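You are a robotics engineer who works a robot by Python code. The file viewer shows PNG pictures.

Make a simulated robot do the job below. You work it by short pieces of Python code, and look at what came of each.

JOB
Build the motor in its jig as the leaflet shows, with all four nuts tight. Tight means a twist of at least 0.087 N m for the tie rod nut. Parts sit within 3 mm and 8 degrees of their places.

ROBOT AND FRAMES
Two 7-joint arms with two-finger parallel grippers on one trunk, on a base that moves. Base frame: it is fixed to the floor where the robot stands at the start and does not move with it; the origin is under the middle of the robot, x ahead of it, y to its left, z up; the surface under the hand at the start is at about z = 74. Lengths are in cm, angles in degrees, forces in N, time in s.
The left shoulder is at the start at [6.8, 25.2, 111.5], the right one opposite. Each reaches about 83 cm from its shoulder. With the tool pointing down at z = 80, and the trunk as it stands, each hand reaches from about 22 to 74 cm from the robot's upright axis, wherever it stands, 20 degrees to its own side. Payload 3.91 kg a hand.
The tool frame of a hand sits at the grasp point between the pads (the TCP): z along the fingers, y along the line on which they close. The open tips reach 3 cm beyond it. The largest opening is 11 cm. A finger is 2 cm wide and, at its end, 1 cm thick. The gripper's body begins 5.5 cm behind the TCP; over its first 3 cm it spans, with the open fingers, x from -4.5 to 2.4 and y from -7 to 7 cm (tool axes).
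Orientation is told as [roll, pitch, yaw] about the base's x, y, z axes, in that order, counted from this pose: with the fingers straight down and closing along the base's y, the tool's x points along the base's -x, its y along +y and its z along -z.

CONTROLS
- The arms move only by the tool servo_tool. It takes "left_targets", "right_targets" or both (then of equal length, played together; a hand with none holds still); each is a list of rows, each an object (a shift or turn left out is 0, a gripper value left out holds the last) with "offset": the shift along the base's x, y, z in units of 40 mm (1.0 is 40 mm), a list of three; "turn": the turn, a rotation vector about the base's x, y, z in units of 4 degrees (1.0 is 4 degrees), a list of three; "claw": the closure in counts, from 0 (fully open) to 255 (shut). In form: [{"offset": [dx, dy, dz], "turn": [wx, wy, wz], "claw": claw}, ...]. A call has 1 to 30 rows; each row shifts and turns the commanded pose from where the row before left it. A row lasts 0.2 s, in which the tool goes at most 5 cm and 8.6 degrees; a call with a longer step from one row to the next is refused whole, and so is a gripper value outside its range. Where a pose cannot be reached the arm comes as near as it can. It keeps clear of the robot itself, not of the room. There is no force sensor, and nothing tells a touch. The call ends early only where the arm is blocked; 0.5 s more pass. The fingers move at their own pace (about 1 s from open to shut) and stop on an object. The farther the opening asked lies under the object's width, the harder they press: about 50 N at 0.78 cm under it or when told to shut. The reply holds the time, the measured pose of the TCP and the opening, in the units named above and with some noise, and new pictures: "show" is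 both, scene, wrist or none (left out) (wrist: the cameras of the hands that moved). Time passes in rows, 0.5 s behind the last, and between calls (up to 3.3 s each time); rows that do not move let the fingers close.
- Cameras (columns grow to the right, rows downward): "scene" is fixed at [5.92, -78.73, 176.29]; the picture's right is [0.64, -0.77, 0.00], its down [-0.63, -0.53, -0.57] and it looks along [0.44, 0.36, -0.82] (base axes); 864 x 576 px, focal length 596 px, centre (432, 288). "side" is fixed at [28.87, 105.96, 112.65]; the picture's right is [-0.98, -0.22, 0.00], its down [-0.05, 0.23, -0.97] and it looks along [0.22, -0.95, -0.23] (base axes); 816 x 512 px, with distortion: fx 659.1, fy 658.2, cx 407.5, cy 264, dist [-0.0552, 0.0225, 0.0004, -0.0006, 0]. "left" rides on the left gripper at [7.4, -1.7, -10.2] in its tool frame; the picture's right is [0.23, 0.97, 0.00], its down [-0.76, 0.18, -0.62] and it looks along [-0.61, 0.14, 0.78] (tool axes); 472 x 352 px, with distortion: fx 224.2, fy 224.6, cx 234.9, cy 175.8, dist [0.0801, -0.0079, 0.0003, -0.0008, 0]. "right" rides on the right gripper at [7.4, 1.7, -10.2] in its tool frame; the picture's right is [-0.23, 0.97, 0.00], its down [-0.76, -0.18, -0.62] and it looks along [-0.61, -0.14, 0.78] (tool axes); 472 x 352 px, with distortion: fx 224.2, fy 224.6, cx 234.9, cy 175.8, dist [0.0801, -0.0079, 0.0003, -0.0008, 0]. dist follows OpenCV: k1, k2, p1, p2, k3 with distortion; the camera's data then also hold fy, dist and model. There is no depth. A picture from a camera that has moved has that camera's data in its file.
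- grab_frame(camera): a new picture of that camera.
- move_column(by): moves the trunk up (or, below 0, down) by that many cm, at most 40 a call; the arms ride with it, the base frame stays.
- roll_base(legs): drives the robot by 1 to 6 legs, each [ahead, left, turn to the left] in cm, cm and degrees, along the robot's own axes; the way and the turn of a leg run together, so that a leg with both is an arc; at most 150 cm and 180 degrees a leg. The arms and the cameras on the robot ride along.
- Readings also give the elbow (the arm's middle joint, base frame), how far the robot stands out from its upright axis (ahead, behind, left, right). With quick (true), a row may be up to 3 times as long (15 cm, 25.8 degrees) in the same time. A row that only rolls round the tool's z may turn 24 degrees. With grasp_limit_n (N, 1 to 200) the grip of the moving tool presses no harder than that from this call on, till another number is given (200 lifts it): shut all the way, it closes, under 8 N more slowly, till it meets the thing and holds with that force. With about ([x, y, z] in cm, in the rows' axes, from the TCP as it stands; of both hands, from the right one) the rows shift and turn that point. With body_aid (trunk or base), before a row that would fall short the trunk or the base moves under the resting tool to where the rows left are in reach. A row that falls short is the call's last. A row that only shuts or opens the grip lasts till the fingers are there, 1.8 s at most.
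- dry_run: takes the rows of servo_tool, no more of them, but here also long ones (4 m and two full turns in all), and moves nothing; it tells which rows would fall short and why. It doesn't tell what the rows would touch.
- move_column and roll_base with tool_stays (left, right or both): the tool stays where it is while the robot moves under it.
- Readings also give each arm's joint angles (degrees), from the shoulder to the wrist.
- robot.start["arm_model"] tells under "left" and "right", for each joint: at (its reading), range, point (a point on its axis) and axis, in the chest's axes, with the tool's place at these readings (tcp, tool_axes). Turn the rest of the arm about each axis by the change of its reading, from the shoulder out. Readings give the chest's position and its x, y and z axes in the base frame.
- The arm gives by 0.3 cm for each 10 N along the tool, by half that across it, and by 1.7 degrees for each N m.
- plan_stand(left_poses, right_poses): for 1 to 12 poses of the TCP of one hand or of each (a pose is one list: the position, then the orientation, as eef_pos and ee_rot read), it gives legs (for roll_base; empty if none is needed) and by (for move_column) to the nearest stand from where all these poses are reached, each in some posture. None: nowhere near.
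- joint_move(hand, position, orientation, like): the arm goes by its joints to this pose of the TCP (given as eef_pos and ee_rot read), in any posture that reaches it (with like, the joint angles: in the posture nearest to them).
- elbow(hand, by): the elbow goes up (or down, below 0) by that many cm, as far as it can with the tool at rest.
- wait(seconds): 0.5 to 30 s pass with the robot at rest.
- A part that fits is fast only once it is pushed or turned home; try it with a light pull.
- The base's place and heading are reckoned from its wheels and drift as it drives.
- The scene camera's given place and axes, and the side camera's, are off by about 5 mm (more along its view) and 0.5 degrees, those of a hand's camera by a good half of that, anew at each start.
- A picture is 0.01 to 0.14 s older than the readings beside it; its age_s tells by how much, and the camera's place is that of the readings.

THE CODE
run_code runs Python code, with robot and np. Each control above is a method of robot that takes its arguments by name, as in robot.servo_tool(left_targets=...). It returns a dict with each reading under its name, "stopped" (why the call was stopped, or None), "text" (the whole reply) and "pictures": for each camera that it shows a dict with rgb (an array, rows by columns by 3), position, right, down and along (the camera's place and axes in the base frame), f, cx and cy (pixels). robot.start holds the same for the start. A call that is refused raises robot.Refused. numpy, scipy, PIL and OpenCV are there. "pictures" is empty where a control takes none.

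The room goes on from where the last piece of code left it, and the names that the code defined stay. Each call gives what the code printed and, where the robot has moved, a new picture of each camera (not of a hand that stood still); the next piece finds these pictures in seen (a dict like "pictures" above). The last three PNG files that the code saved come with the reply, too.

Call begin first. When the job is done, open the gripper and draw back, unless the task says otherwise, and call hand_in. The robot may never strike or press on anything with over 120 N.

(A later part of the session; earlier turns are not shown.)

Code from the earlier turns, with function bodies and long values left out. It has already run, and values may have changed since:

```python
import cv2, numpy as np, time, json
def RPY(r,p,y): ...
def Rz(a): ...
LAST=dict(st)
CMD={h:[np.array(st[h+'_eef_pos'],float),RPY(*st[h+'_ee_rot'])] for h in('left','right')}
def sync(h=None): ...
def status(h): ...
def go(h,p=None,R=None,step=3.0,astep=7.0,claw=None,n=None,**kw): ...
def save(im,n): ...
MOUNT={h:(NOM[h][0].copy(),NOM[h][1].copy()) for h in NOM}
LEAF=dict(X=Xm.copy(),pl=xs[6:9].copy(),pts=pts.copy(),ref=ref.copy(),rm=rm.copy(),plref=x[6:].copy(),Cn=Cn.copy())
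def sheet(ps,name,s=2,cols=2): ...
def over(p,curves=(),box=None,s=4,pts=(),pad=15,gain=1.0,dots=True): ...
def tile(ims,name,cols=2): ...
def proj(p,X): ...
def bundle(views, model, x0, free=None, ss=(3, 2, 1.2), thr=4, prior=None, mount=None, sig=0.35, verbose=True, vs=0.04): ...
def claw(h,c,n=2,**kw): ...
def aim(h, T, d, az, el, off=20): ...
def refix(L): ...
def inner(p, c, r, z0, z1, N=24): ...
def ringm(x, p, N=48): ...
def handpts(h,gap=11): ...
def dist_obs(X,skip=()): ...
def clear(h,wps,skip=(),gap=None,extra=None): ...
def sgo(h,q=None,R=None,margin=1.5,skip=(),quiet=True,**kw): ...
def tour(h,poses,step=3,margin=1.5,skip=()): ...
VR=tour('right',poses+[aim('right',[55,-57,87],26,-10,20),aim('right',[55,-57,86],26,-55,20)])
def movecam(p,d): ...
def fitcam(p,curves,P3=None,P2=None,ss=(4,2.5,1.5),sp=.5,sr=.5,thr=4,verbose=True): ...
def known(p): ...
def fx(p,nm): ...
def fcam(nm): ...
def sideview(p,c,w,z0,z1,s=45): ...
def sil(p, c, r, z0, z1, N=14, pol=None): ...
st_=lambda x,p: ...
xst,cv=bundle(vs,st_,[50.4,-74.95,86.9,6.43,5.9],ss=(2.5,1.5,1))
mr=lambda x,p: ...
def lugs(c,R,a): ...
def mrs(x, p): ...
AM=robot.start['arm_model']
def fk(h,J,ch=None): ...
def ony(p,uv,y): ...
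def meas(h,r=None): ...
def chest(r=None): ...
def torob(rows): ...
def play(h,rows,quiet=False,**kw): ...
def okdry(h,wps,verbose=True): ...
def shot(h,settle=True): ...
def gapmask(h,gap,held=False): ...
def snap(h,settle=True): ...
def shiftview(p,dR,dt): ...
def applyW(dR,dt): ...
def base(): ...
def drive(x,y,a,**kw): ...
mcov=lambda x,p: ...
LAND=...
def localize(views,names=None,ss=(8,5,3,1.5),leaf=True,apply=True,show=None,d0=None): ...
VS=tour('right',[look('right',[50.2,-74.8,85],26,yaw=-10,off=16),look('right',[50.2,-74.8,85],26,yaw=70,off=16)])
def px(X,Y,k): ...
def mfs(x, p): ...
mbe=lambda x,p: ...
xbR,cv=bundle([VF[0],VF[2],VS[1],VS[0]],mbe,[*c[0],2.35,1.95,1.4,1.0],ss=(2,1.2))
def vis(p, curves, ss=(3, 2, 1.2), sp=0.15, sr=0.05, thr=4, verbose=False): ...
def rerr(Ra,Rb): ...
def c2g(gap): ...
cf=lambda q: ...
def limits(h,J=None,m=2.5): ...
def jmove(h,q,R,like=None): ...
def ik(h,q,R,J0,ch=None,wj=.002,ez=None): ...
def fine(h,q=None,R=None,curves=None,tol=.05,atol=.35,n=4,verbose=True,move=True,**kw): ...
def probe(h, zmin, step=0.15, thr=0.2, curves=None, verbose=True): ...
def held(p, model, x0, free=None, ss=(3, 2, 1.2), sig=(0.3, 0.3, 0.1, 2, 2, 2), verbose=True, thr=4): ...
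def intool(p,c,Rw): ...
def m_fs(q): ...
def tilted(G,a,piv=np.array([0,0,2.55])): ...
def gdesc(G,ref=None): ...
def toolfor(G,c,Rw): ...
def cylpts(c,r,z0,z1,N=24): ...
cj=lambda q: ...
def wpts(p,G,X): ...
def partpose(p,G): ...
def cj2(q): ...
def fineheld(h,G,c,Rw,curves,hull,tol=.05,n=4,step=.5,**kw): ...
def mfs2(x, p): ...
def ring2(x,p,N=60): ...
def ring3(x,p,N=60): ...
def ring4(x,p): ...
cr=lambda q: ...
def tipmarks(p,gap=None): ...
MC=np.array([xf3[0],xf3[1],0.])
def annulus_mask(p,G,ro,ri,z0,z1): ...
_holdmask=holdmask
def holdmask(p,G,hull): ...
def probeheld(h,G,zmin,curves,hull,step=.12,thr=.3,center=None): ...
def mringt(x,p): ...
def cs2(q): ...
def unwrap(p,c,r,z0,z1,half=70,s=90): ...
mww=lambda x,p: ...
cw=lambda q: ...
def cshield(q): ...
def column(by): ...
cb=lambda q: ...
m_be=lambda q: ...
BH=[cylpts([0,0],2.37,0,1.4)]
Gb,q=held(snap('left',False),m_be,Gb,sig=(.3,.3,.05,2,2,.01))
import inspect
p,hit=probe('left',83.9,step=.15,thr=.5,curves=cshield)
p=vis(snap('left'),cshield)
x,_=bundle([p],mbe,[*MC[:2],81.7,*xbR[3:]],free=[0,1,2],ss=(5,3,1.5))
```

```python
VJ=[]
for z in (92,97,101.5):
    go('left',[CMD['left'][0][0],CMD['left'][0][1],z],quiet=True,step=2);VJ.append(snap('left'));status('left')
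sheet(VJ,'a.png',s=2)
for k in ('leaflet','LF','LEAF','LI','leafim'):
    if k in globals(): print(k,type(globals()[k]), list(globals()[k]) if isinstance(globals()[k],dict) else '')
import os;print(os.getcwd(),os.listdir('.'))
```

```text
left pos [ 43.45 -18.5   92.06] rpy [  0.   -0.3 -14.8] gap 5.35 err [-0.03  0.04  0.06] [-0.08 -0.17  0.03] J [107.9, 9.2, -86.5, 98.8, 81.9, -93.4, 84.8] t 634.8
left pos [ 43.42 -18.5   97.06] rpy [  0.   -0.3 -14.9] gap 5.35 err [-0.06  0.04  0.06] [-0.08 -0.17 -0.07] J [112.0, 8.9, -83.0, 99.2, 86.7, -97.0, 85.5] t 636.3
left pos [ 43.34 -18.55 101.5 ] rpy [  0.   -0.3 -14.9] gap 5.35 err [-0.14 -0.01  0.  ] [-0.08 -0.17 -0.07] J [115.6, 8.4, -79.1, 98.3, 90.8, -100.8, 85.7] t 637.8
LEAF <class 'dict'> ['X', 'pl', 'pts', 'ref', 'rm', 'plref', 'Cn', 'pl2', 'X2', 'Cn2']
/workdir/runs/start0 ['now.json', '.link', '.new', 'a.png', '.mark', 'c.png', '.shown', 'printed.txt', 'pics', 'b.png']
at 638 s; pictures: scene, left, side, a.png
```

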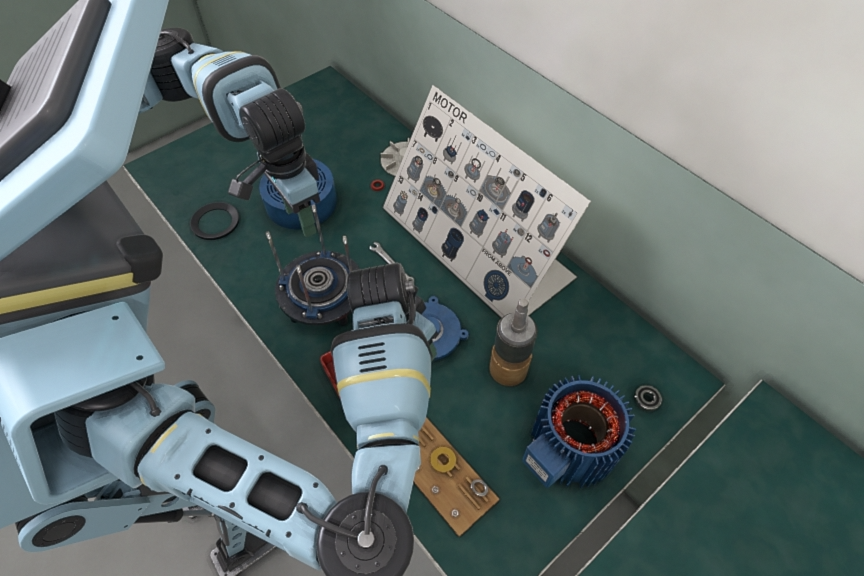

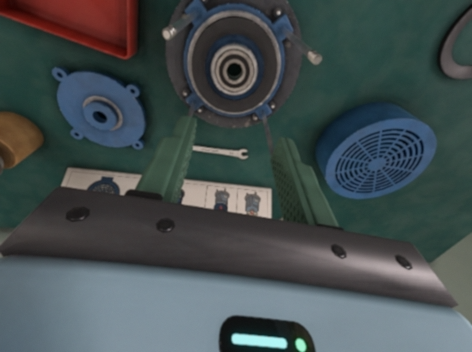

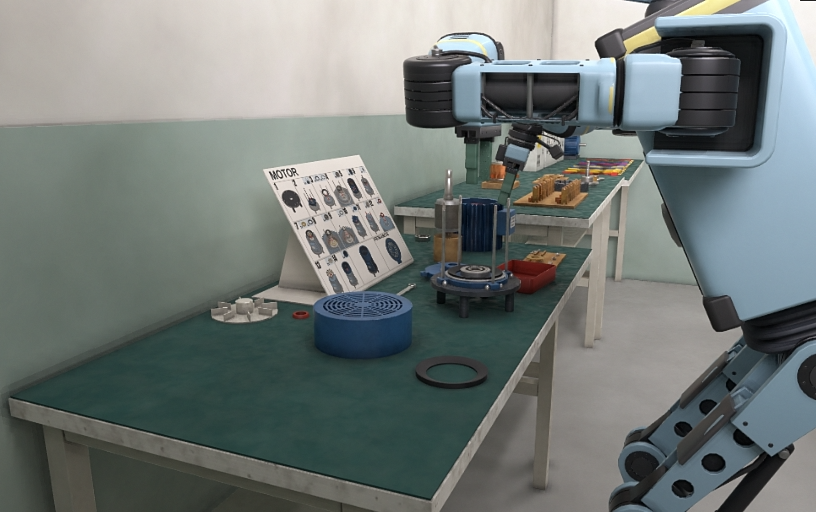

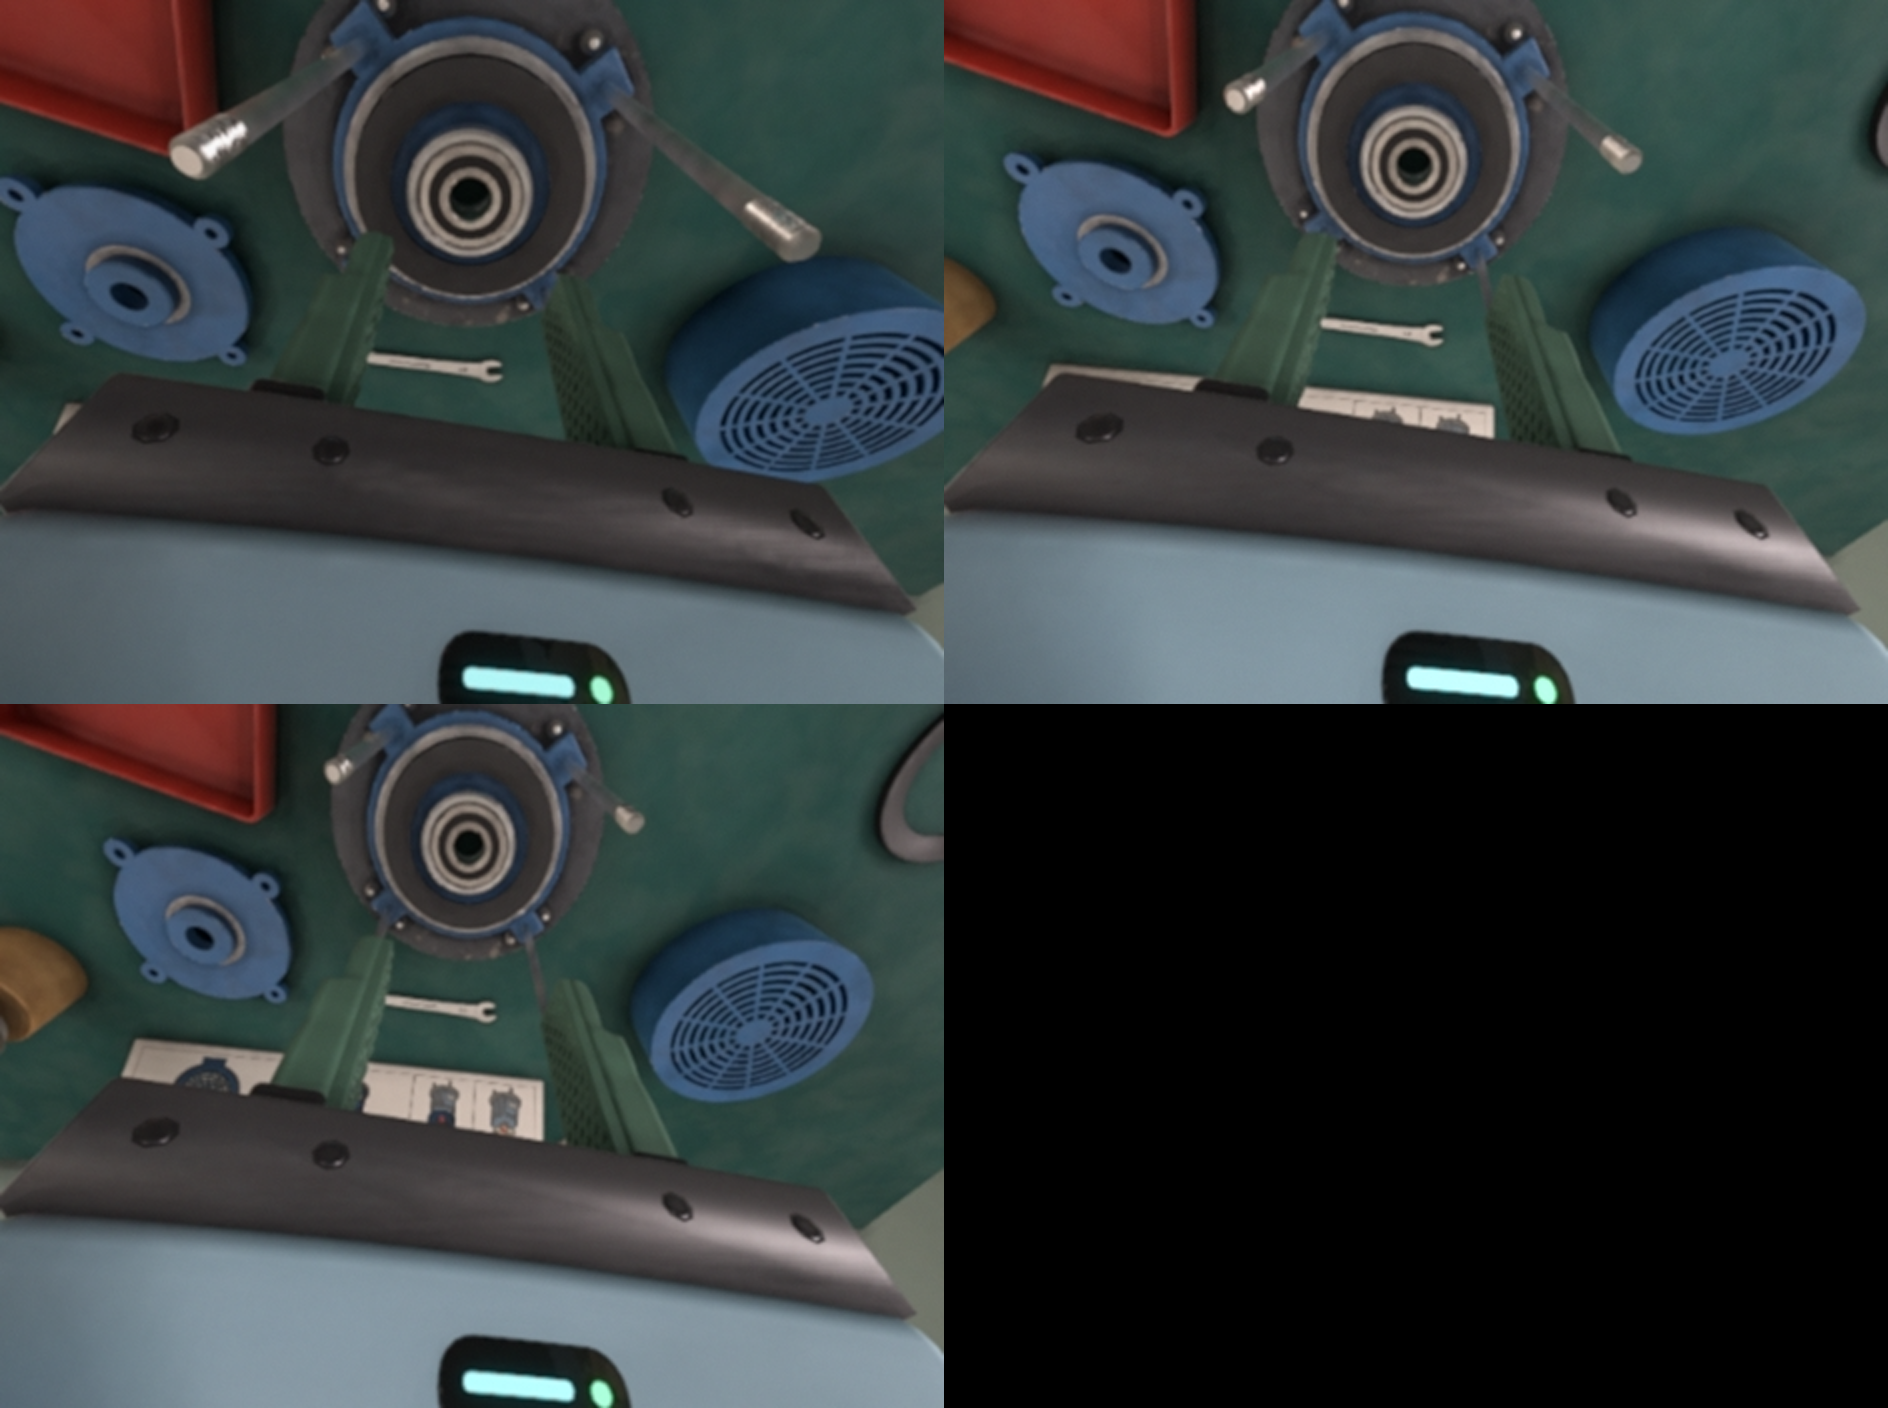

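```python
print(len(VS),len(VR),LEAF['ref'].shape)
ims=[]
for p in list(VS)+list(VR):
    c=np.array([*xst[:2],84.]);uv=proj(p,c).ravel()
    if 0<uv[0]<472 and 0<uv[1]<240:
        print(np.round(p['position'],1),np.round(uv))
        im=over(p,[],box=(uv[0]-110,max(0,uv[1]-100),uv[0]+110,uv[1]+100),s=3,gain=1.3);ims.append(im)
print(len(ims))
tile(ims[:4],'a.png',2)
if len(ims)>4: tile(ims[4:8],'b.png',2)
r=LEAF['ref'];r=r if r.dtype==np.uint8 else np.clip(r,0,255).astype(np.uint8)
save(r,'c.png')
```

```text
2 6 (434, 588)
[ 43.7 -72.  110. ] [234.  76.]
[ 46.3 -81.2 109.9] [235.  81.]
[ 37.2 -35.7 106.6] [163. 133.]
[ 40.8 -60.  110.5] [235.  94.]
[ 36.6 -69.9 110.3] [232.  95.]
[ 26.9 -59.3 106.5] [88. 73.]
[ 31.  -50.9  96.1] [ 72. 104.]
[ 42.6 -36.3  94.9] [164. 130.]
8
at 638 s; pictures: a.png, b.png, c.png
```

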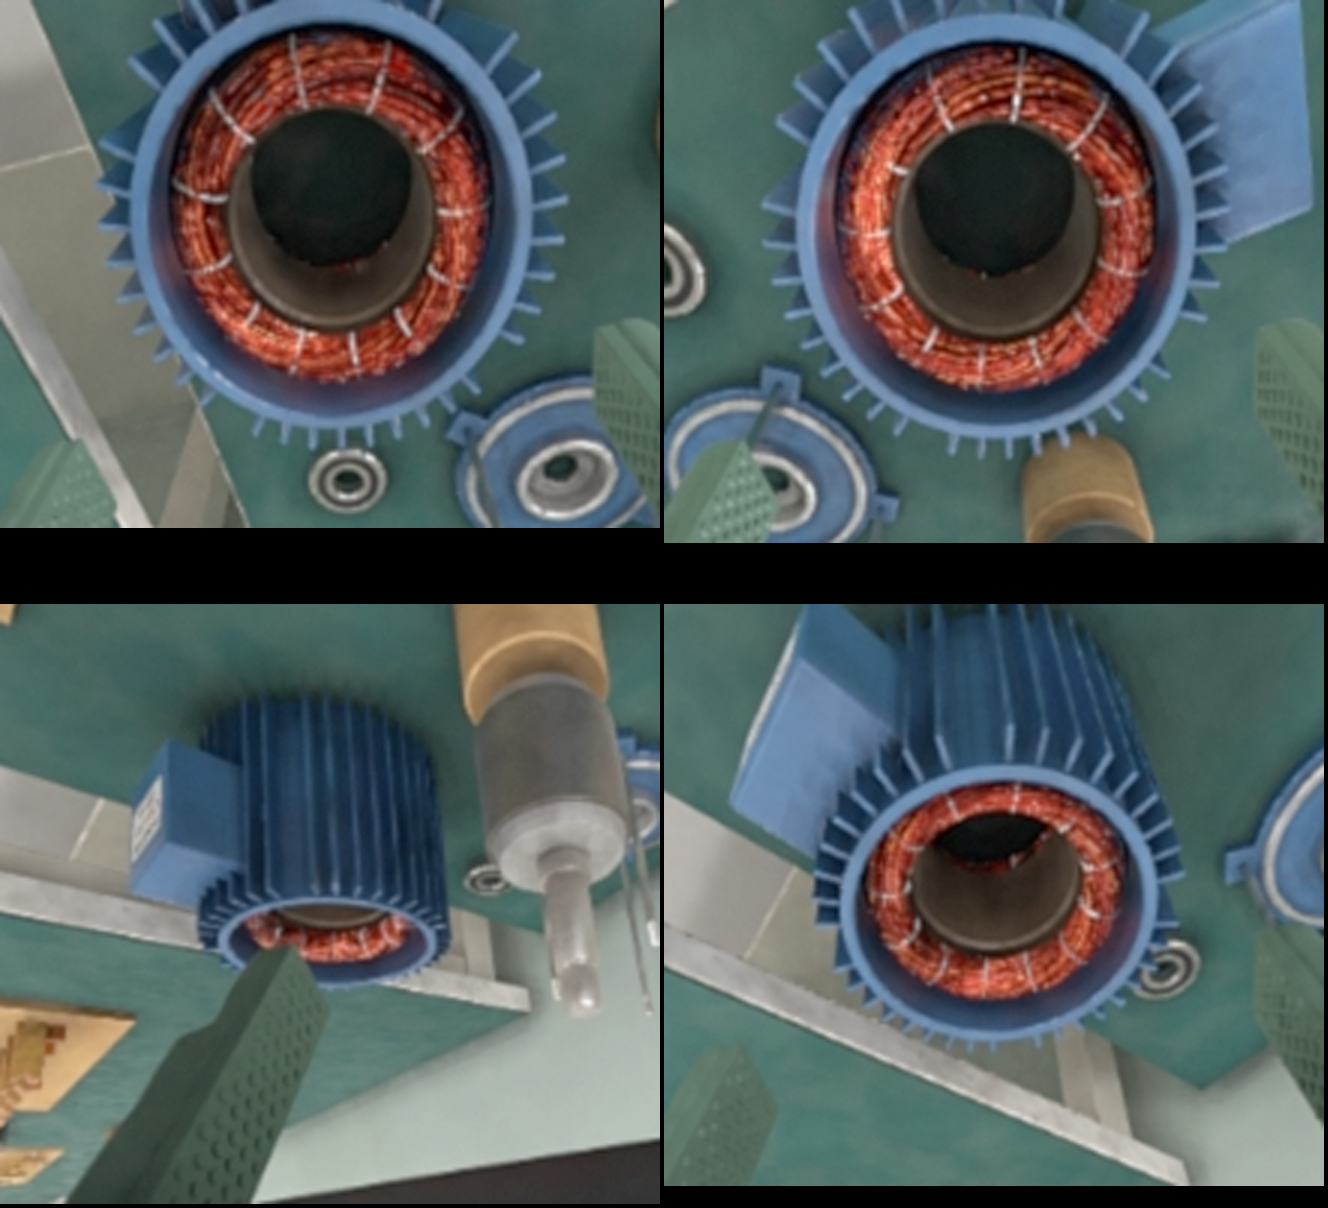

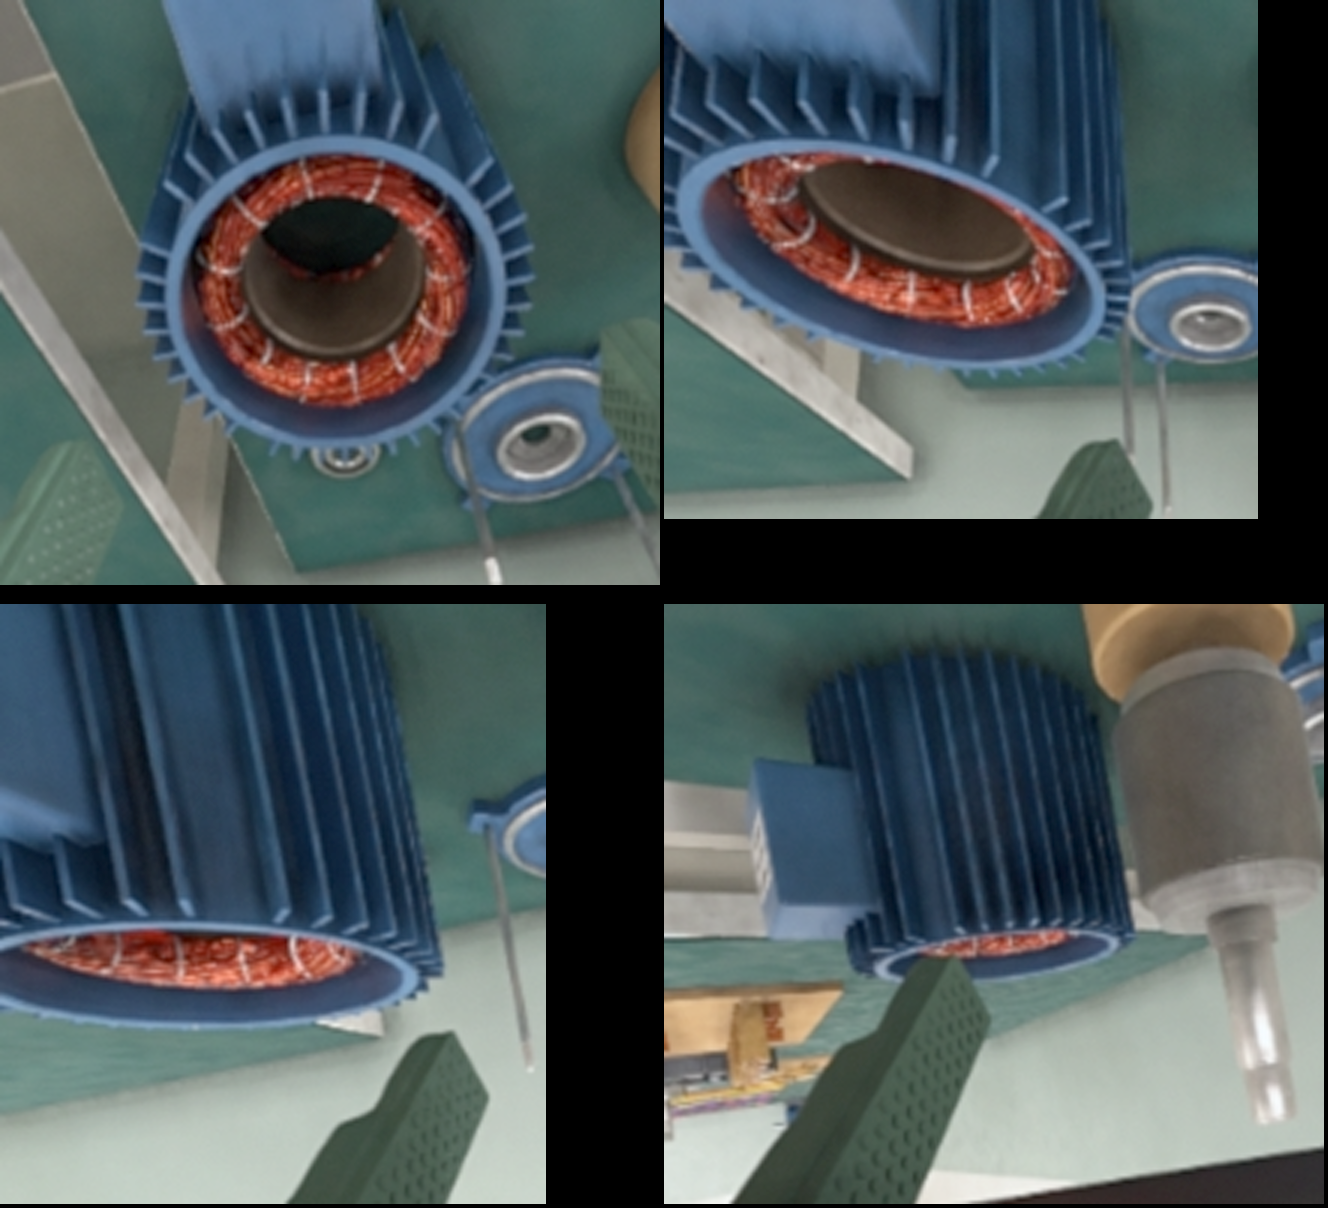

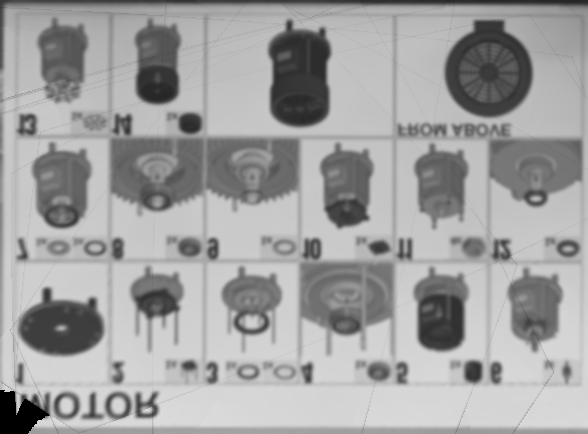

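```python
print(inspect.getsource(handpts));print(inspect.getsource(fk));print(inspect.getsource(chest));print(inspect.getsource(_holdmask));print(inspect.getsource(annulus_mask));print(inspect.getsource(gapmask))
print(AM['right']['range']);print(base(),chest(),MOUNT)
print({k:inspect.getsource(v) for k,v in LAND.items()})
```

```text
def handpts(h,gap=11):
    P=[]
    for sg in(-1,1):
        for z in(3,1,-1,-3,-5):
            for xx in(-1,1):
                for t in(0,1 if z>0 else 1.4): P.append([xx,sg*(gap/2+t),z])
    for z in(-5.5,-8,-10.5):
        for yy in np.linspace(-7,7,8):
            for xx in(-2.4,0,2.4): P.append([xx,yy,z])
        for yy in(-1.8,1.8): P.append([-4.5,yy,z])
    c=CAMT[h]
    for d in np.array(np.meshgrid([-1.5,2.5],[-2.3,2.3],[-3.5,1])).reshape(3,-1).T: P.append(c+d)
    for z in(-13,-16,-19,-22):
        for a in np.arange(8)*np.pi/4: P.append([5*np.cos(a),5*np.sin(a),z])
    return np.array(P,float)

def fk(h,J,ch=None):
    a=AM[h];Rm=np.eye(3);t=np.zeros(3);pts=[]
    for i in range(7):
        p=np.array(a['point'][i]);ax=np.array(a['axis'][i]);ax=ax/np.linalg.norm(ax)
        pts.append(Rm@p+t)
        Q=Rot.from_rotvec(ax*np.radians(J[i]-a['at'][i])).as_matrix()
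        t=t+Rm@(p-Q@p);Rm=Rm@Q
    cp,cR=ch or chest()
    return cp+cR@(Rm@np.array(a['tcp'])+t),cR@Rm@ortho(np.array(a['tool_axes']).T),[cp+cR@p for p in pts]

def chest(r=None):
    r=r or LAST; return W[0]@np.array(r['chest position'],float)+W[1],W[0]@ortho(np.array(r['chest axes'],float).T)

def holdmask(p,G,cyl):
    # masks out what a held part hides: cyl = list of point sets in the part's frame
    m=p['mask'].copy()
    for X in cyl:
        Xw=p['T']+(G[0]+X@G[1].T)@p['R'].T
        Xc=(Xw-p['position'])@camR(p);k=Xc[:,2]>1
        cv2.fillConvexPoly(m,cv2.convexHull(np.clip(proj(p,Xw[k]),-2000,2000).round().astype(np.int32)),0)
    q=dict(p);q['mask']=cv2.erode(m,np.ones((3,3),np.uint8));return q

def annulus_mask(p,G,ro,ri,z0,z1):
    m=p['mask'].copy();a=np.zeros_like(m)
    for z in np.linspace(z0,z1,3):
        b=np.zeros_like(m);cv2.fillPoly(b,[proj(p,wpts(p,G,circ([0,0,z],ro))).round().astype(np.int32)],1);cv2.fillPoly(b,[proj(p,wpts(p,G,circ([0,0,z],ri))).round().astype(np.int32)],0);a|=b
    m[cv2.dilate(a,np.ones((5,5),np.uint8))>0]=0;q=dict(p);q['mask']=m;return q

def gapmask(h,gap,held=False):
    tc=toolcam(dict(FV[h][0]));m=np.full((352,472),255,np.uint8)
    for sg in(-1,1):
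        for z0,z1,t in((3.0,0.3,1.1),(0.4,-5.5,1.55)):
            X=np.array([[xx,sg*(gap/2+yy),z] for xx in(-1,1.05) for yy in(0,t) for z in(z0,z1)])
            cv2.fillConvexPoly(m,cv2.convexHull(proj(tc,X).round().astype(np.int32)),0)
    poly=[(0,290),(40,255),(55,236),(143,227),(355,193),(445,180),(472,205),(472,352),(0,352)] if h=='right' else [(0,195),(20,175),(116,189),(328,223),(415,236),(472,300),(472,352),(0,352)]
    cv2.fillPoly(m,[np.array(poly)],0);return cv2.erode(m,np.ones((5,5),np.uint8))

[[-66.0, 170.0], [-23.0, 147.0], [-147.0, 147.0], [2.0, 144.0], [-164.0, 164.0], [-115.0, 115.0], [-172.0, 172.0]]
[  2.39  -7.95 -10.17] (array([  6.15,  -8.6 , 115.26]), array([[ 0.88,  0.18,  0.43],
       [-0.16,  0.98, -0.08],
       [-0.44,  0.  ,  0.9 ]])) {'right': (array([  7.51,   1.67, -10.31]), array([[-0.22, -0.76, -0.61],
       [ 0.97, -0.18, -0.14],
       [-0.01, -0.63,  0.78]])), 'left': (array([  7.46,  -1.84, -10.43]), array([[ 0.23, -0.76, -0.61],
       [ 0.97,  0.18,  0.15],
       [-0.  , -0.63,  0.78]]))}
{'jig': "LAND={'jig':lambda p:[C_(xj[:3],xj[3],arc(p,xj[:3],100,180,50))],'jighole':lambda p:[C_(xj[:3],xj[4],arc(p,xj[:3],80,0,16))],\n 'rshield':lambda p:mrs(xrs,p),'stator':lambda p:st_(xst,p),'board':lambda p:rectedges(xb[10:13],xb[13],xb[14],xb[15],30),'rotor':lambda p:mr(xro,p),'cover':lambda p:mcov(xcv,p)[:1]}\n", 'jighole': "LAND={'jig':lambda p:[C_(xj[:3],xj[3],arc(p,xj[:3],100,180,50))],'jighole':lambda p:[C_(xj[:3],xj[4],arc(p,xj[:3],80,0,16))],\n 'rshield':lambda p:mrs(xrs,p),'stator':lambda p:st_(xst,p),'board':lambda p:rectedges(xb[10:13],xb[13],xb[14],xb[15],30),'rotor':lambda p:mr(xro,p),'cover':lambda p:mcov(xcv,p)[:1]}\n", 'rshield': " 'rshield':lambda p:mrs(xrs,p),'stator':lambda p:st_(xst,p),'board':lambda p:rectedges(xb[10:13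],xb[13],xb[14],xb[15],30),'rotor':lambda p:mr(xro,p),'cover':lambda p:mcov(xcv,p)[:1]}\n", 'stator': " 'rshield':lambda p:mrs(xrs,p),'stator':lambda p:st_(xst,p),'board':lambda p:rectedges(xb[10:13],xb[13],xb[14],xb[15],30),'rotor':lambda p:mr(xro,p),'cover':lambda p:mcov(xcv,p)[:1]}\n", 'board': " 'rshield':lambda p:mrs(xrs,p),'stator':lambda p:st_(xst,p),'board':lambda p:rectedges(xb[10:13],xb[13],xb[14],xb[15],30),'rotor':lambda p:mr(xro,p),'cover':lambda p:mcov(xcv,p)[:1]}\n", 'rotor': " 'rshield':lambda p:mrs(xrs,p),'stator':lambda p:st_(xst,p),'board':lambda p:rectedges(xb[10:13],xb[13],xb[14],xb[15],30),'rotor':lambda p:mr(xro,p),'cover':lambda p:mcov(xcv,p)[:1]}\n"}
at 638 s; pictures: none, as the robot has not moved
```

```python
sgo('left',[39,8,103],[0,-15,-10]);sgo('right',[40,-46,103],[0,-10,-10])
def chestat(x,y,a,dz=0):
    b=base();cp,cR=chest();dR=Rz(a-b[2]);return dR@(cp-[b[0],b[1],0])+[x,y,dz],dR@cR
J0=LAST['right_joint angles']
for st in [(4,-21,-10,5),(5,-24,-10,5),(6,-24,-10,8),(6,-26,-5,5)]:
    ch=chestat(*st);print(st)
    for q in ([50.2,-74.8,83],[50.2,-74.8,106],[43.5,-18.6,106],[43.5,-18.6,89]):
        J,e,el=ik('right',np.array(q),[0,0,-5],J0,ch);print('  ',q,np.round(J),round(e,2),np.round(el))
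```

```text
left hand would fall short: row 3 (row 3: joint 4 at its end (1 is at the shoulder); short by 3.2 cm and 2.0 degrees; the last pose is in reach with the trunk moved by -10.0 cm; with body_aid the robot looks for a place from which the rows are in reach)
Traceback (most recent call last):
  File "code84", line 1, in <module>
    sgo('left',[39,8,103],[0,-15,-10]);sgo('right',[40,-46,103],[0,-10,-10])
    ~~~^^^^^^^^^^^^^^^^^^^^^^^^^^^^^^^
  File "code27", line 45, in sgo
    if not okdry(h,[(q,R)]): raise RuntimeError('not in reach')
                             ^^^^^^^^^^^^^^^^^^^^^^^^^^^^^^^^^^
RuntimeError: not in reach
at 638 s; pictures: scene, side
```

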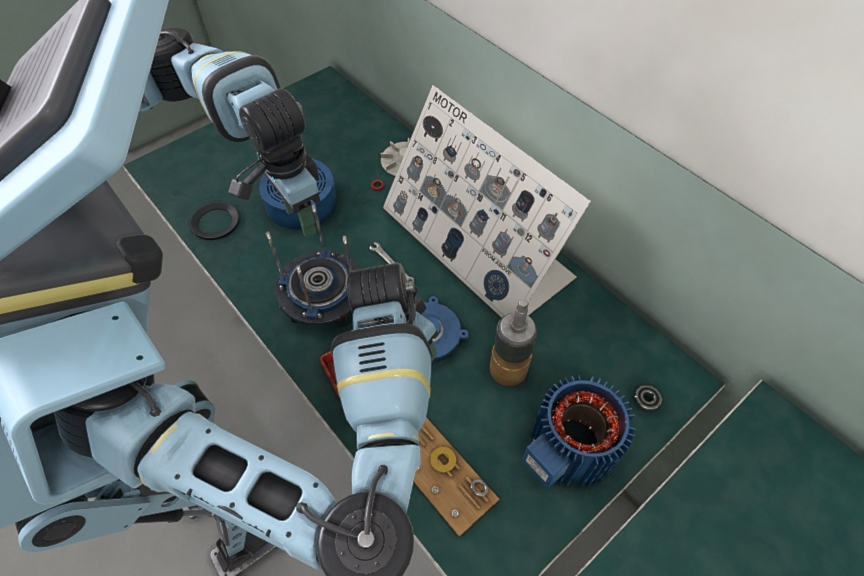

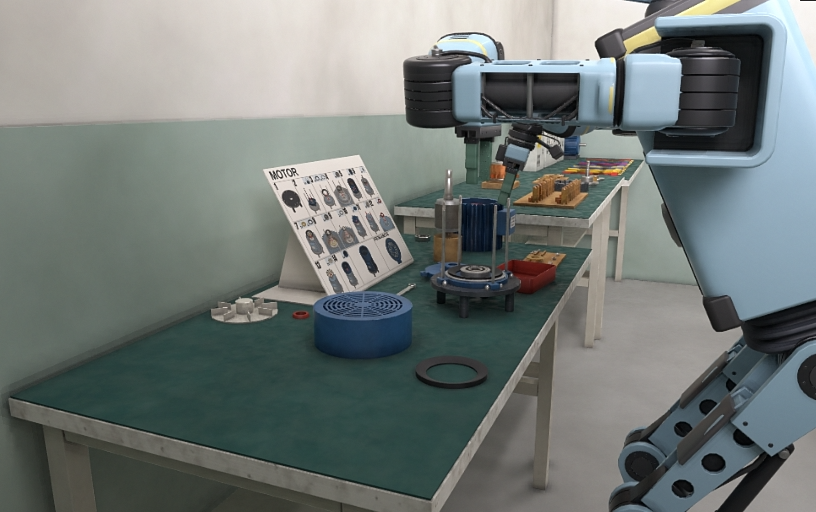

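```python
sgo('left',[47,8,103],[0,-10,-10]);sgo('right',[43,-50,103],[0,-5,-10]);status('left');status('right')
def chestat(x,y,a,dz=0):
    b=base();cp,cR=chest();dR=Rz(a-b[2]);return dR@(cp-[b[0],b[1],0])+[x,y,dz],dR@cR
J0=LAST['right_joint angles']
for st in [(4,-21,-10,5),(5,-24,-10,5),(6,-24,-10,8),(6,-26,-5,5)]:
    ch=chestat(*st);print(st)
    for q in ([50.2,-74.8,83],[50.2,-74.8,106],[43.5,-18.6,106],[43.5,-18.6,89]):
        J,e,el=ik('right',np.array(q),[0,0,-5],J0,ch);print('  ',q,np.round(J),round(e,2),np.round(el))
```

```text
left pos [ 46.87   8.05 102.85] rpy [  0.1  -9.8 -10.1] gap 5.35 err [-0.13  0.05 -0.15] [0.13 0.18 0.15] J [113.5, 56.7, -72.3, 129.4, 89.3, -100.1, 72.0] t 641.2
right pos [ 43.14 -49.83 102.86] rpy [ 0.1 -4.9 -9.9] gap 6.98 err [ 0.14  0.17 -0.14] [0.12 0.08 0.34] J [107.3, 62.1, -65.5, 109.4, 88.0, -103.5, 45.2] t 641.2
(4, -21, -10, 5)
   [50.2, -74.8, 83] [ 88.  54. -76.  71.  77. -77.  11.] 0.0 [ 20. -75. 110.]
   [50.2, -74.8, 106] [ 109.   58.  -69.   79.   83. -104.   14.] 0.0 [ 20. -77. 118.]
   [43.5, -18.6, 106] [ 112.   -3.  -76.   95.   87. -104.   91.] 0.0 [ 39. -48. 118.]
   [43.5, -18.6, 89] [ 92.  -2. -85.  92.  65. -96.  86.] 0.0 [ 36. -48. 106.]
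(5, -24, -10, 5)
   [50.2, -74.8, 83] [ 87.  55. -76.  78.  76. -77.  18.] 0.0 [ 21. -78. 110.]
   [50.2, -74.8, 106] [ 108.   59.  -68.   86.   85. -104.   21.] 0.0 [ 21. -80. 118.]
   [43.5, -18.6, 106] [ 112.   -8.  -77.   92.   86. -104.   93.] 0.0 [ 40. -48. 118.]
   [43.5, -18.6, 89] [ 91.  -6. -85.  89.  65. -96.  87.] 0.0 [ 37. -49. 106.]
(6, -24, -10, 8)
   [50.2, -74.8, 83] [ 84.  55. -77.  77.  75. -73.  18.] 0.0 [ 21. -78. 112.]
   [50.2, -74.8, 106] [ 104.   61.  -69.   89.   84. -101.   21.] 0.0 [ 20. -80. 120.]
   [43.5, -18.6, 106] [ 108.   -7.  -78.   94.   83. -103.   95.] 0.0 [ 40. -49. 118.]
   [43.5, -18.6, 89] [ 88.  -6. -87.  89.  61. -95.  87.] 0.0 [ 37. -49. 107.]
(6, -26, -5, 5)
   [50.2, -74.8, 83] [ 85.  65. -77.  89.  77. -74.  24.] 0.0 [ 22. -82. 111.]
   [50.2, -74.8, 106] [ 105.   69.  -67.   96.   88. -104.   26.] 0.0 [ 21. -83. 118.]
   [43.5, -18.6, 106] [ 112.   -5.  -76.   95.   87. -104.   99.] 0.0 [ 43. -49. 118.]
   [43.5, -18.6, 89] [ 90.  -4. -85.  92.  64. -97.  93.] 0.0 [ 40. -49. 105.]
at 641 s; pictures: scene, right, left, side
```

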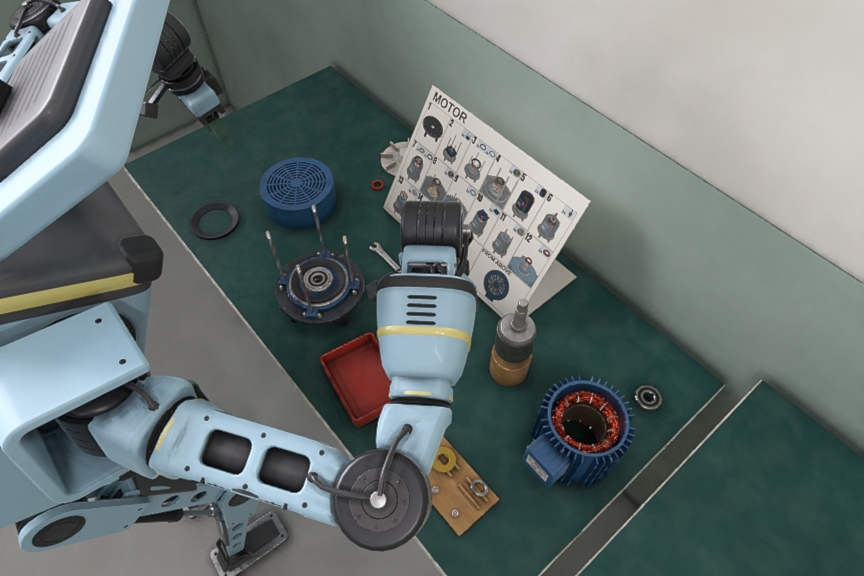

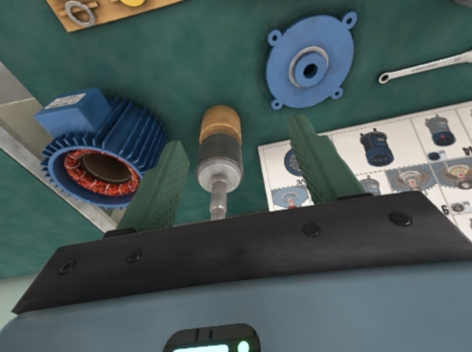

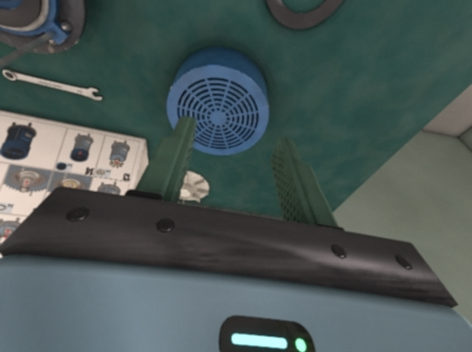

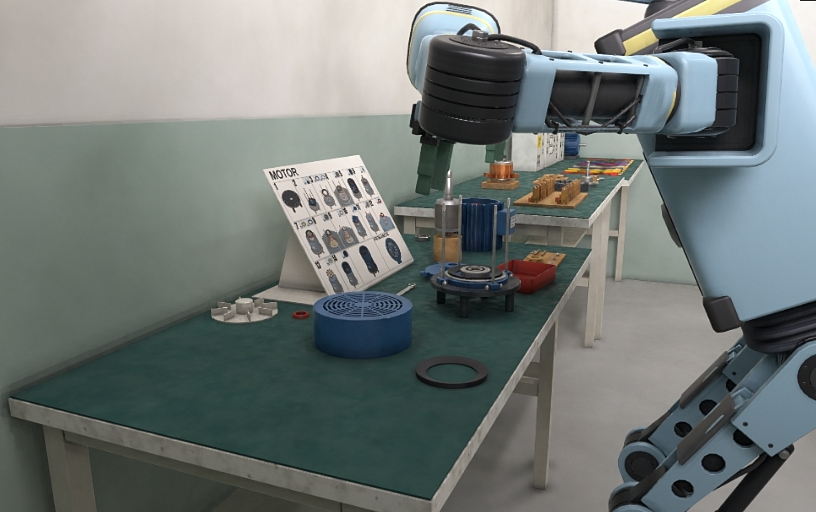

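```python
drive(6,-21,-10.2);column(8)
sgo('right',[40,-50,106],[0,-10,-5]);p1=snap('right')
sgo('right',[45,-22,107],[0,0,-5]);p2=snap('right');status('right');status('left')
LAND.pop('jighole',None);LAND['shield']=cshield
C,V=localize([p1,p2],['shield','rshield','stator','rotor'],show='a.png');sync()
```

```text
drive None t 643.2 [  5.39 -20.64 -10.57] [9.75, -21.77, 115.21]
column None [6.32, -21.13, 123.52] [96.3, 55.7, -83.6, 123.9, 77.1, -88.8, 68.1] [91.1, 59.5, -75.1, 102.8, 81.0, -91.2, 41.5]
right pos [ 44.98 -21.82 107.15] rpy [ 0.  -0.1 -5.1] gap 6.98 err [-0.02  0.18  0.15] [-0.01 -0.1   0.13] J [100.6, 3.1, -81.8, 93.5, 87.2, -98.2, 84.3] t 650.3
left pos [ 50.46  -5.12 102.97] rpy [  0.1  -9.9 -10.4] gap 5.35 err [-0.01  0.01  0.17] [-0.02 -0.1   0.  ] J [95.9, 55.6, -83.8, 123.5, 76.9, -88.5, 68.0] t 650.3
drift [-0.023, -0.012, -0.103] n 977 mad 0.283 view [[-0.01, -0.06, -0.08, -0.04, 0.04, 0.1], [0.01, 0.06, 0.05, -0.01, 0.0, -0.1]]
at 650 s; pictures: scene, right, left, side, a.png
```

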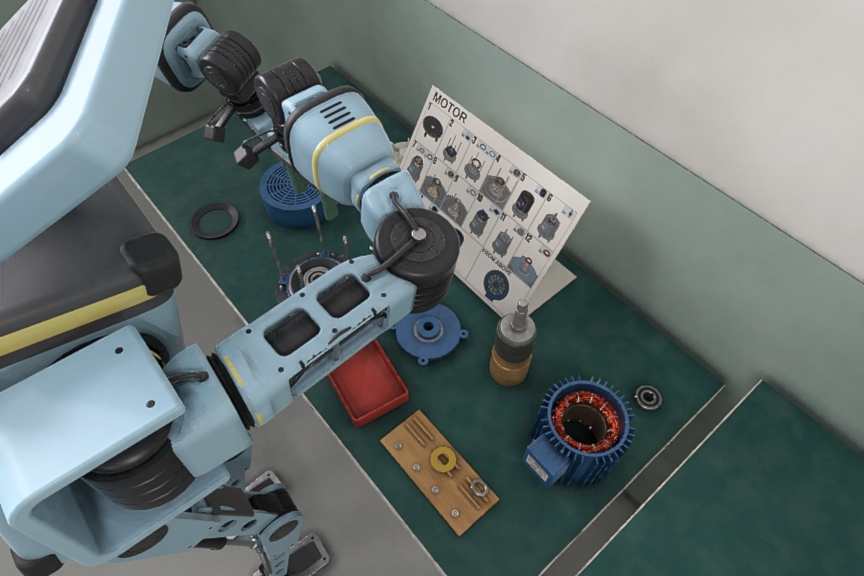

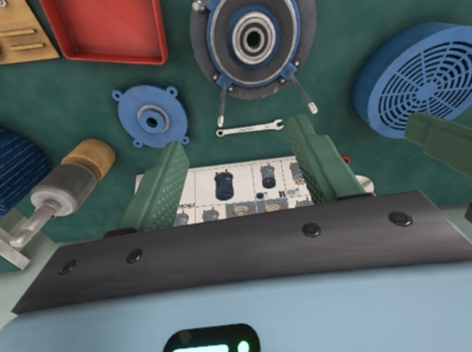

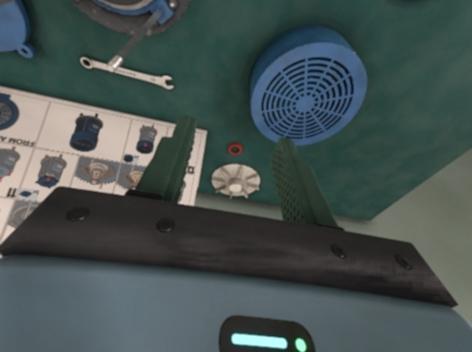

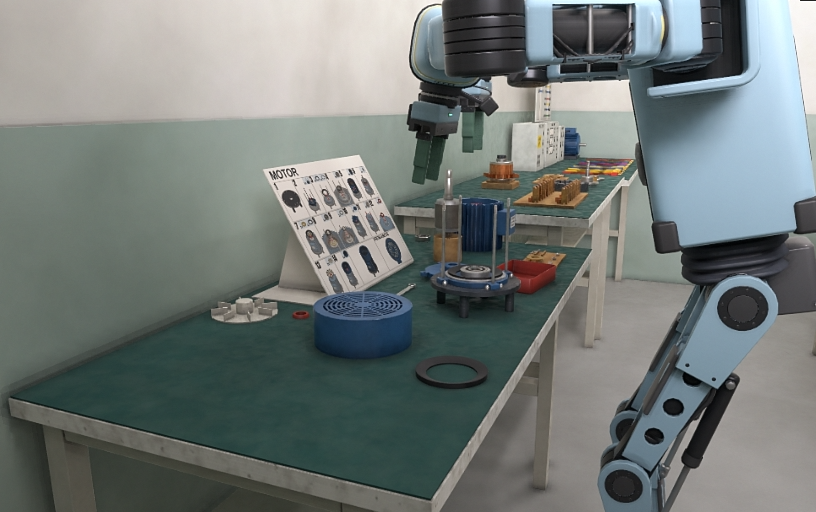

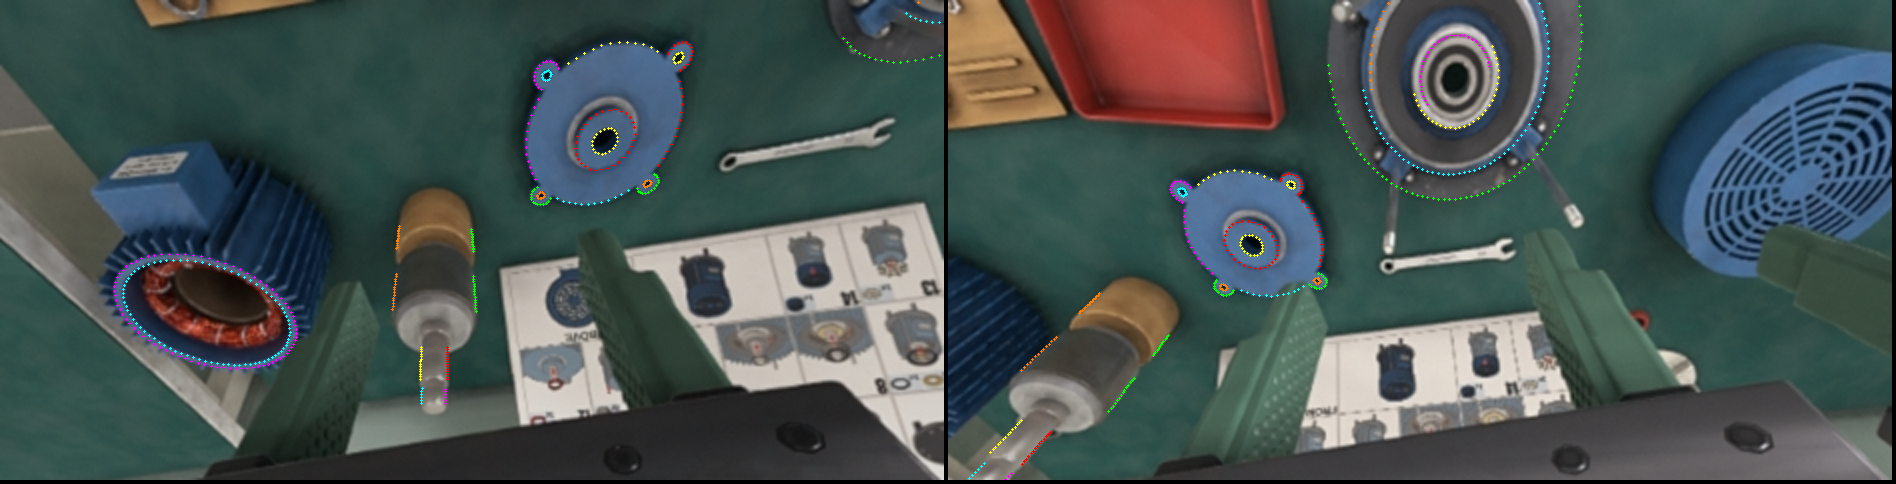

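```python
sgo('left',[52,8,100],[0,-10,-10])
claw('right',c2g(11))
VRod=[]
for q,R in [([41.5,-18.5,101],[0,0,-5]),([40,-21,102],[0,-5,20]),([41,-16.5,101.5],[0,0,-35]),([38,-18.5,100.8],[0,-8,-5])]:
    sgo('right',q,R);p=vis(snap('right'),cshield,verbose=True);VRod.append(p)
tile([over(p,pts=[np.array(lugs([*MC[:2],95.2],6.95,35.43))],box=(0,0,472,240),s=2) for p in VRod],'a.png',2)
```

```text
vis d [-0.059, -0.026, 0.025, -0.004, 0.005, -0.0] n 184 mad 0.27
vis d [0.038, 0.032, -0.038, -0.001, -0.003, 0.001] n 188 mad 0.3
vis d [0.002, 0.076, -0.035, 0.017, 0.008, 0.0] n 178 mad 0.25
vis d [-0.041, -0.053, -0.048, -0.006, -0.004, -0.0] n 189 mad 0.31
at 661 s; pictures: scene, right, left, side, a.png
```

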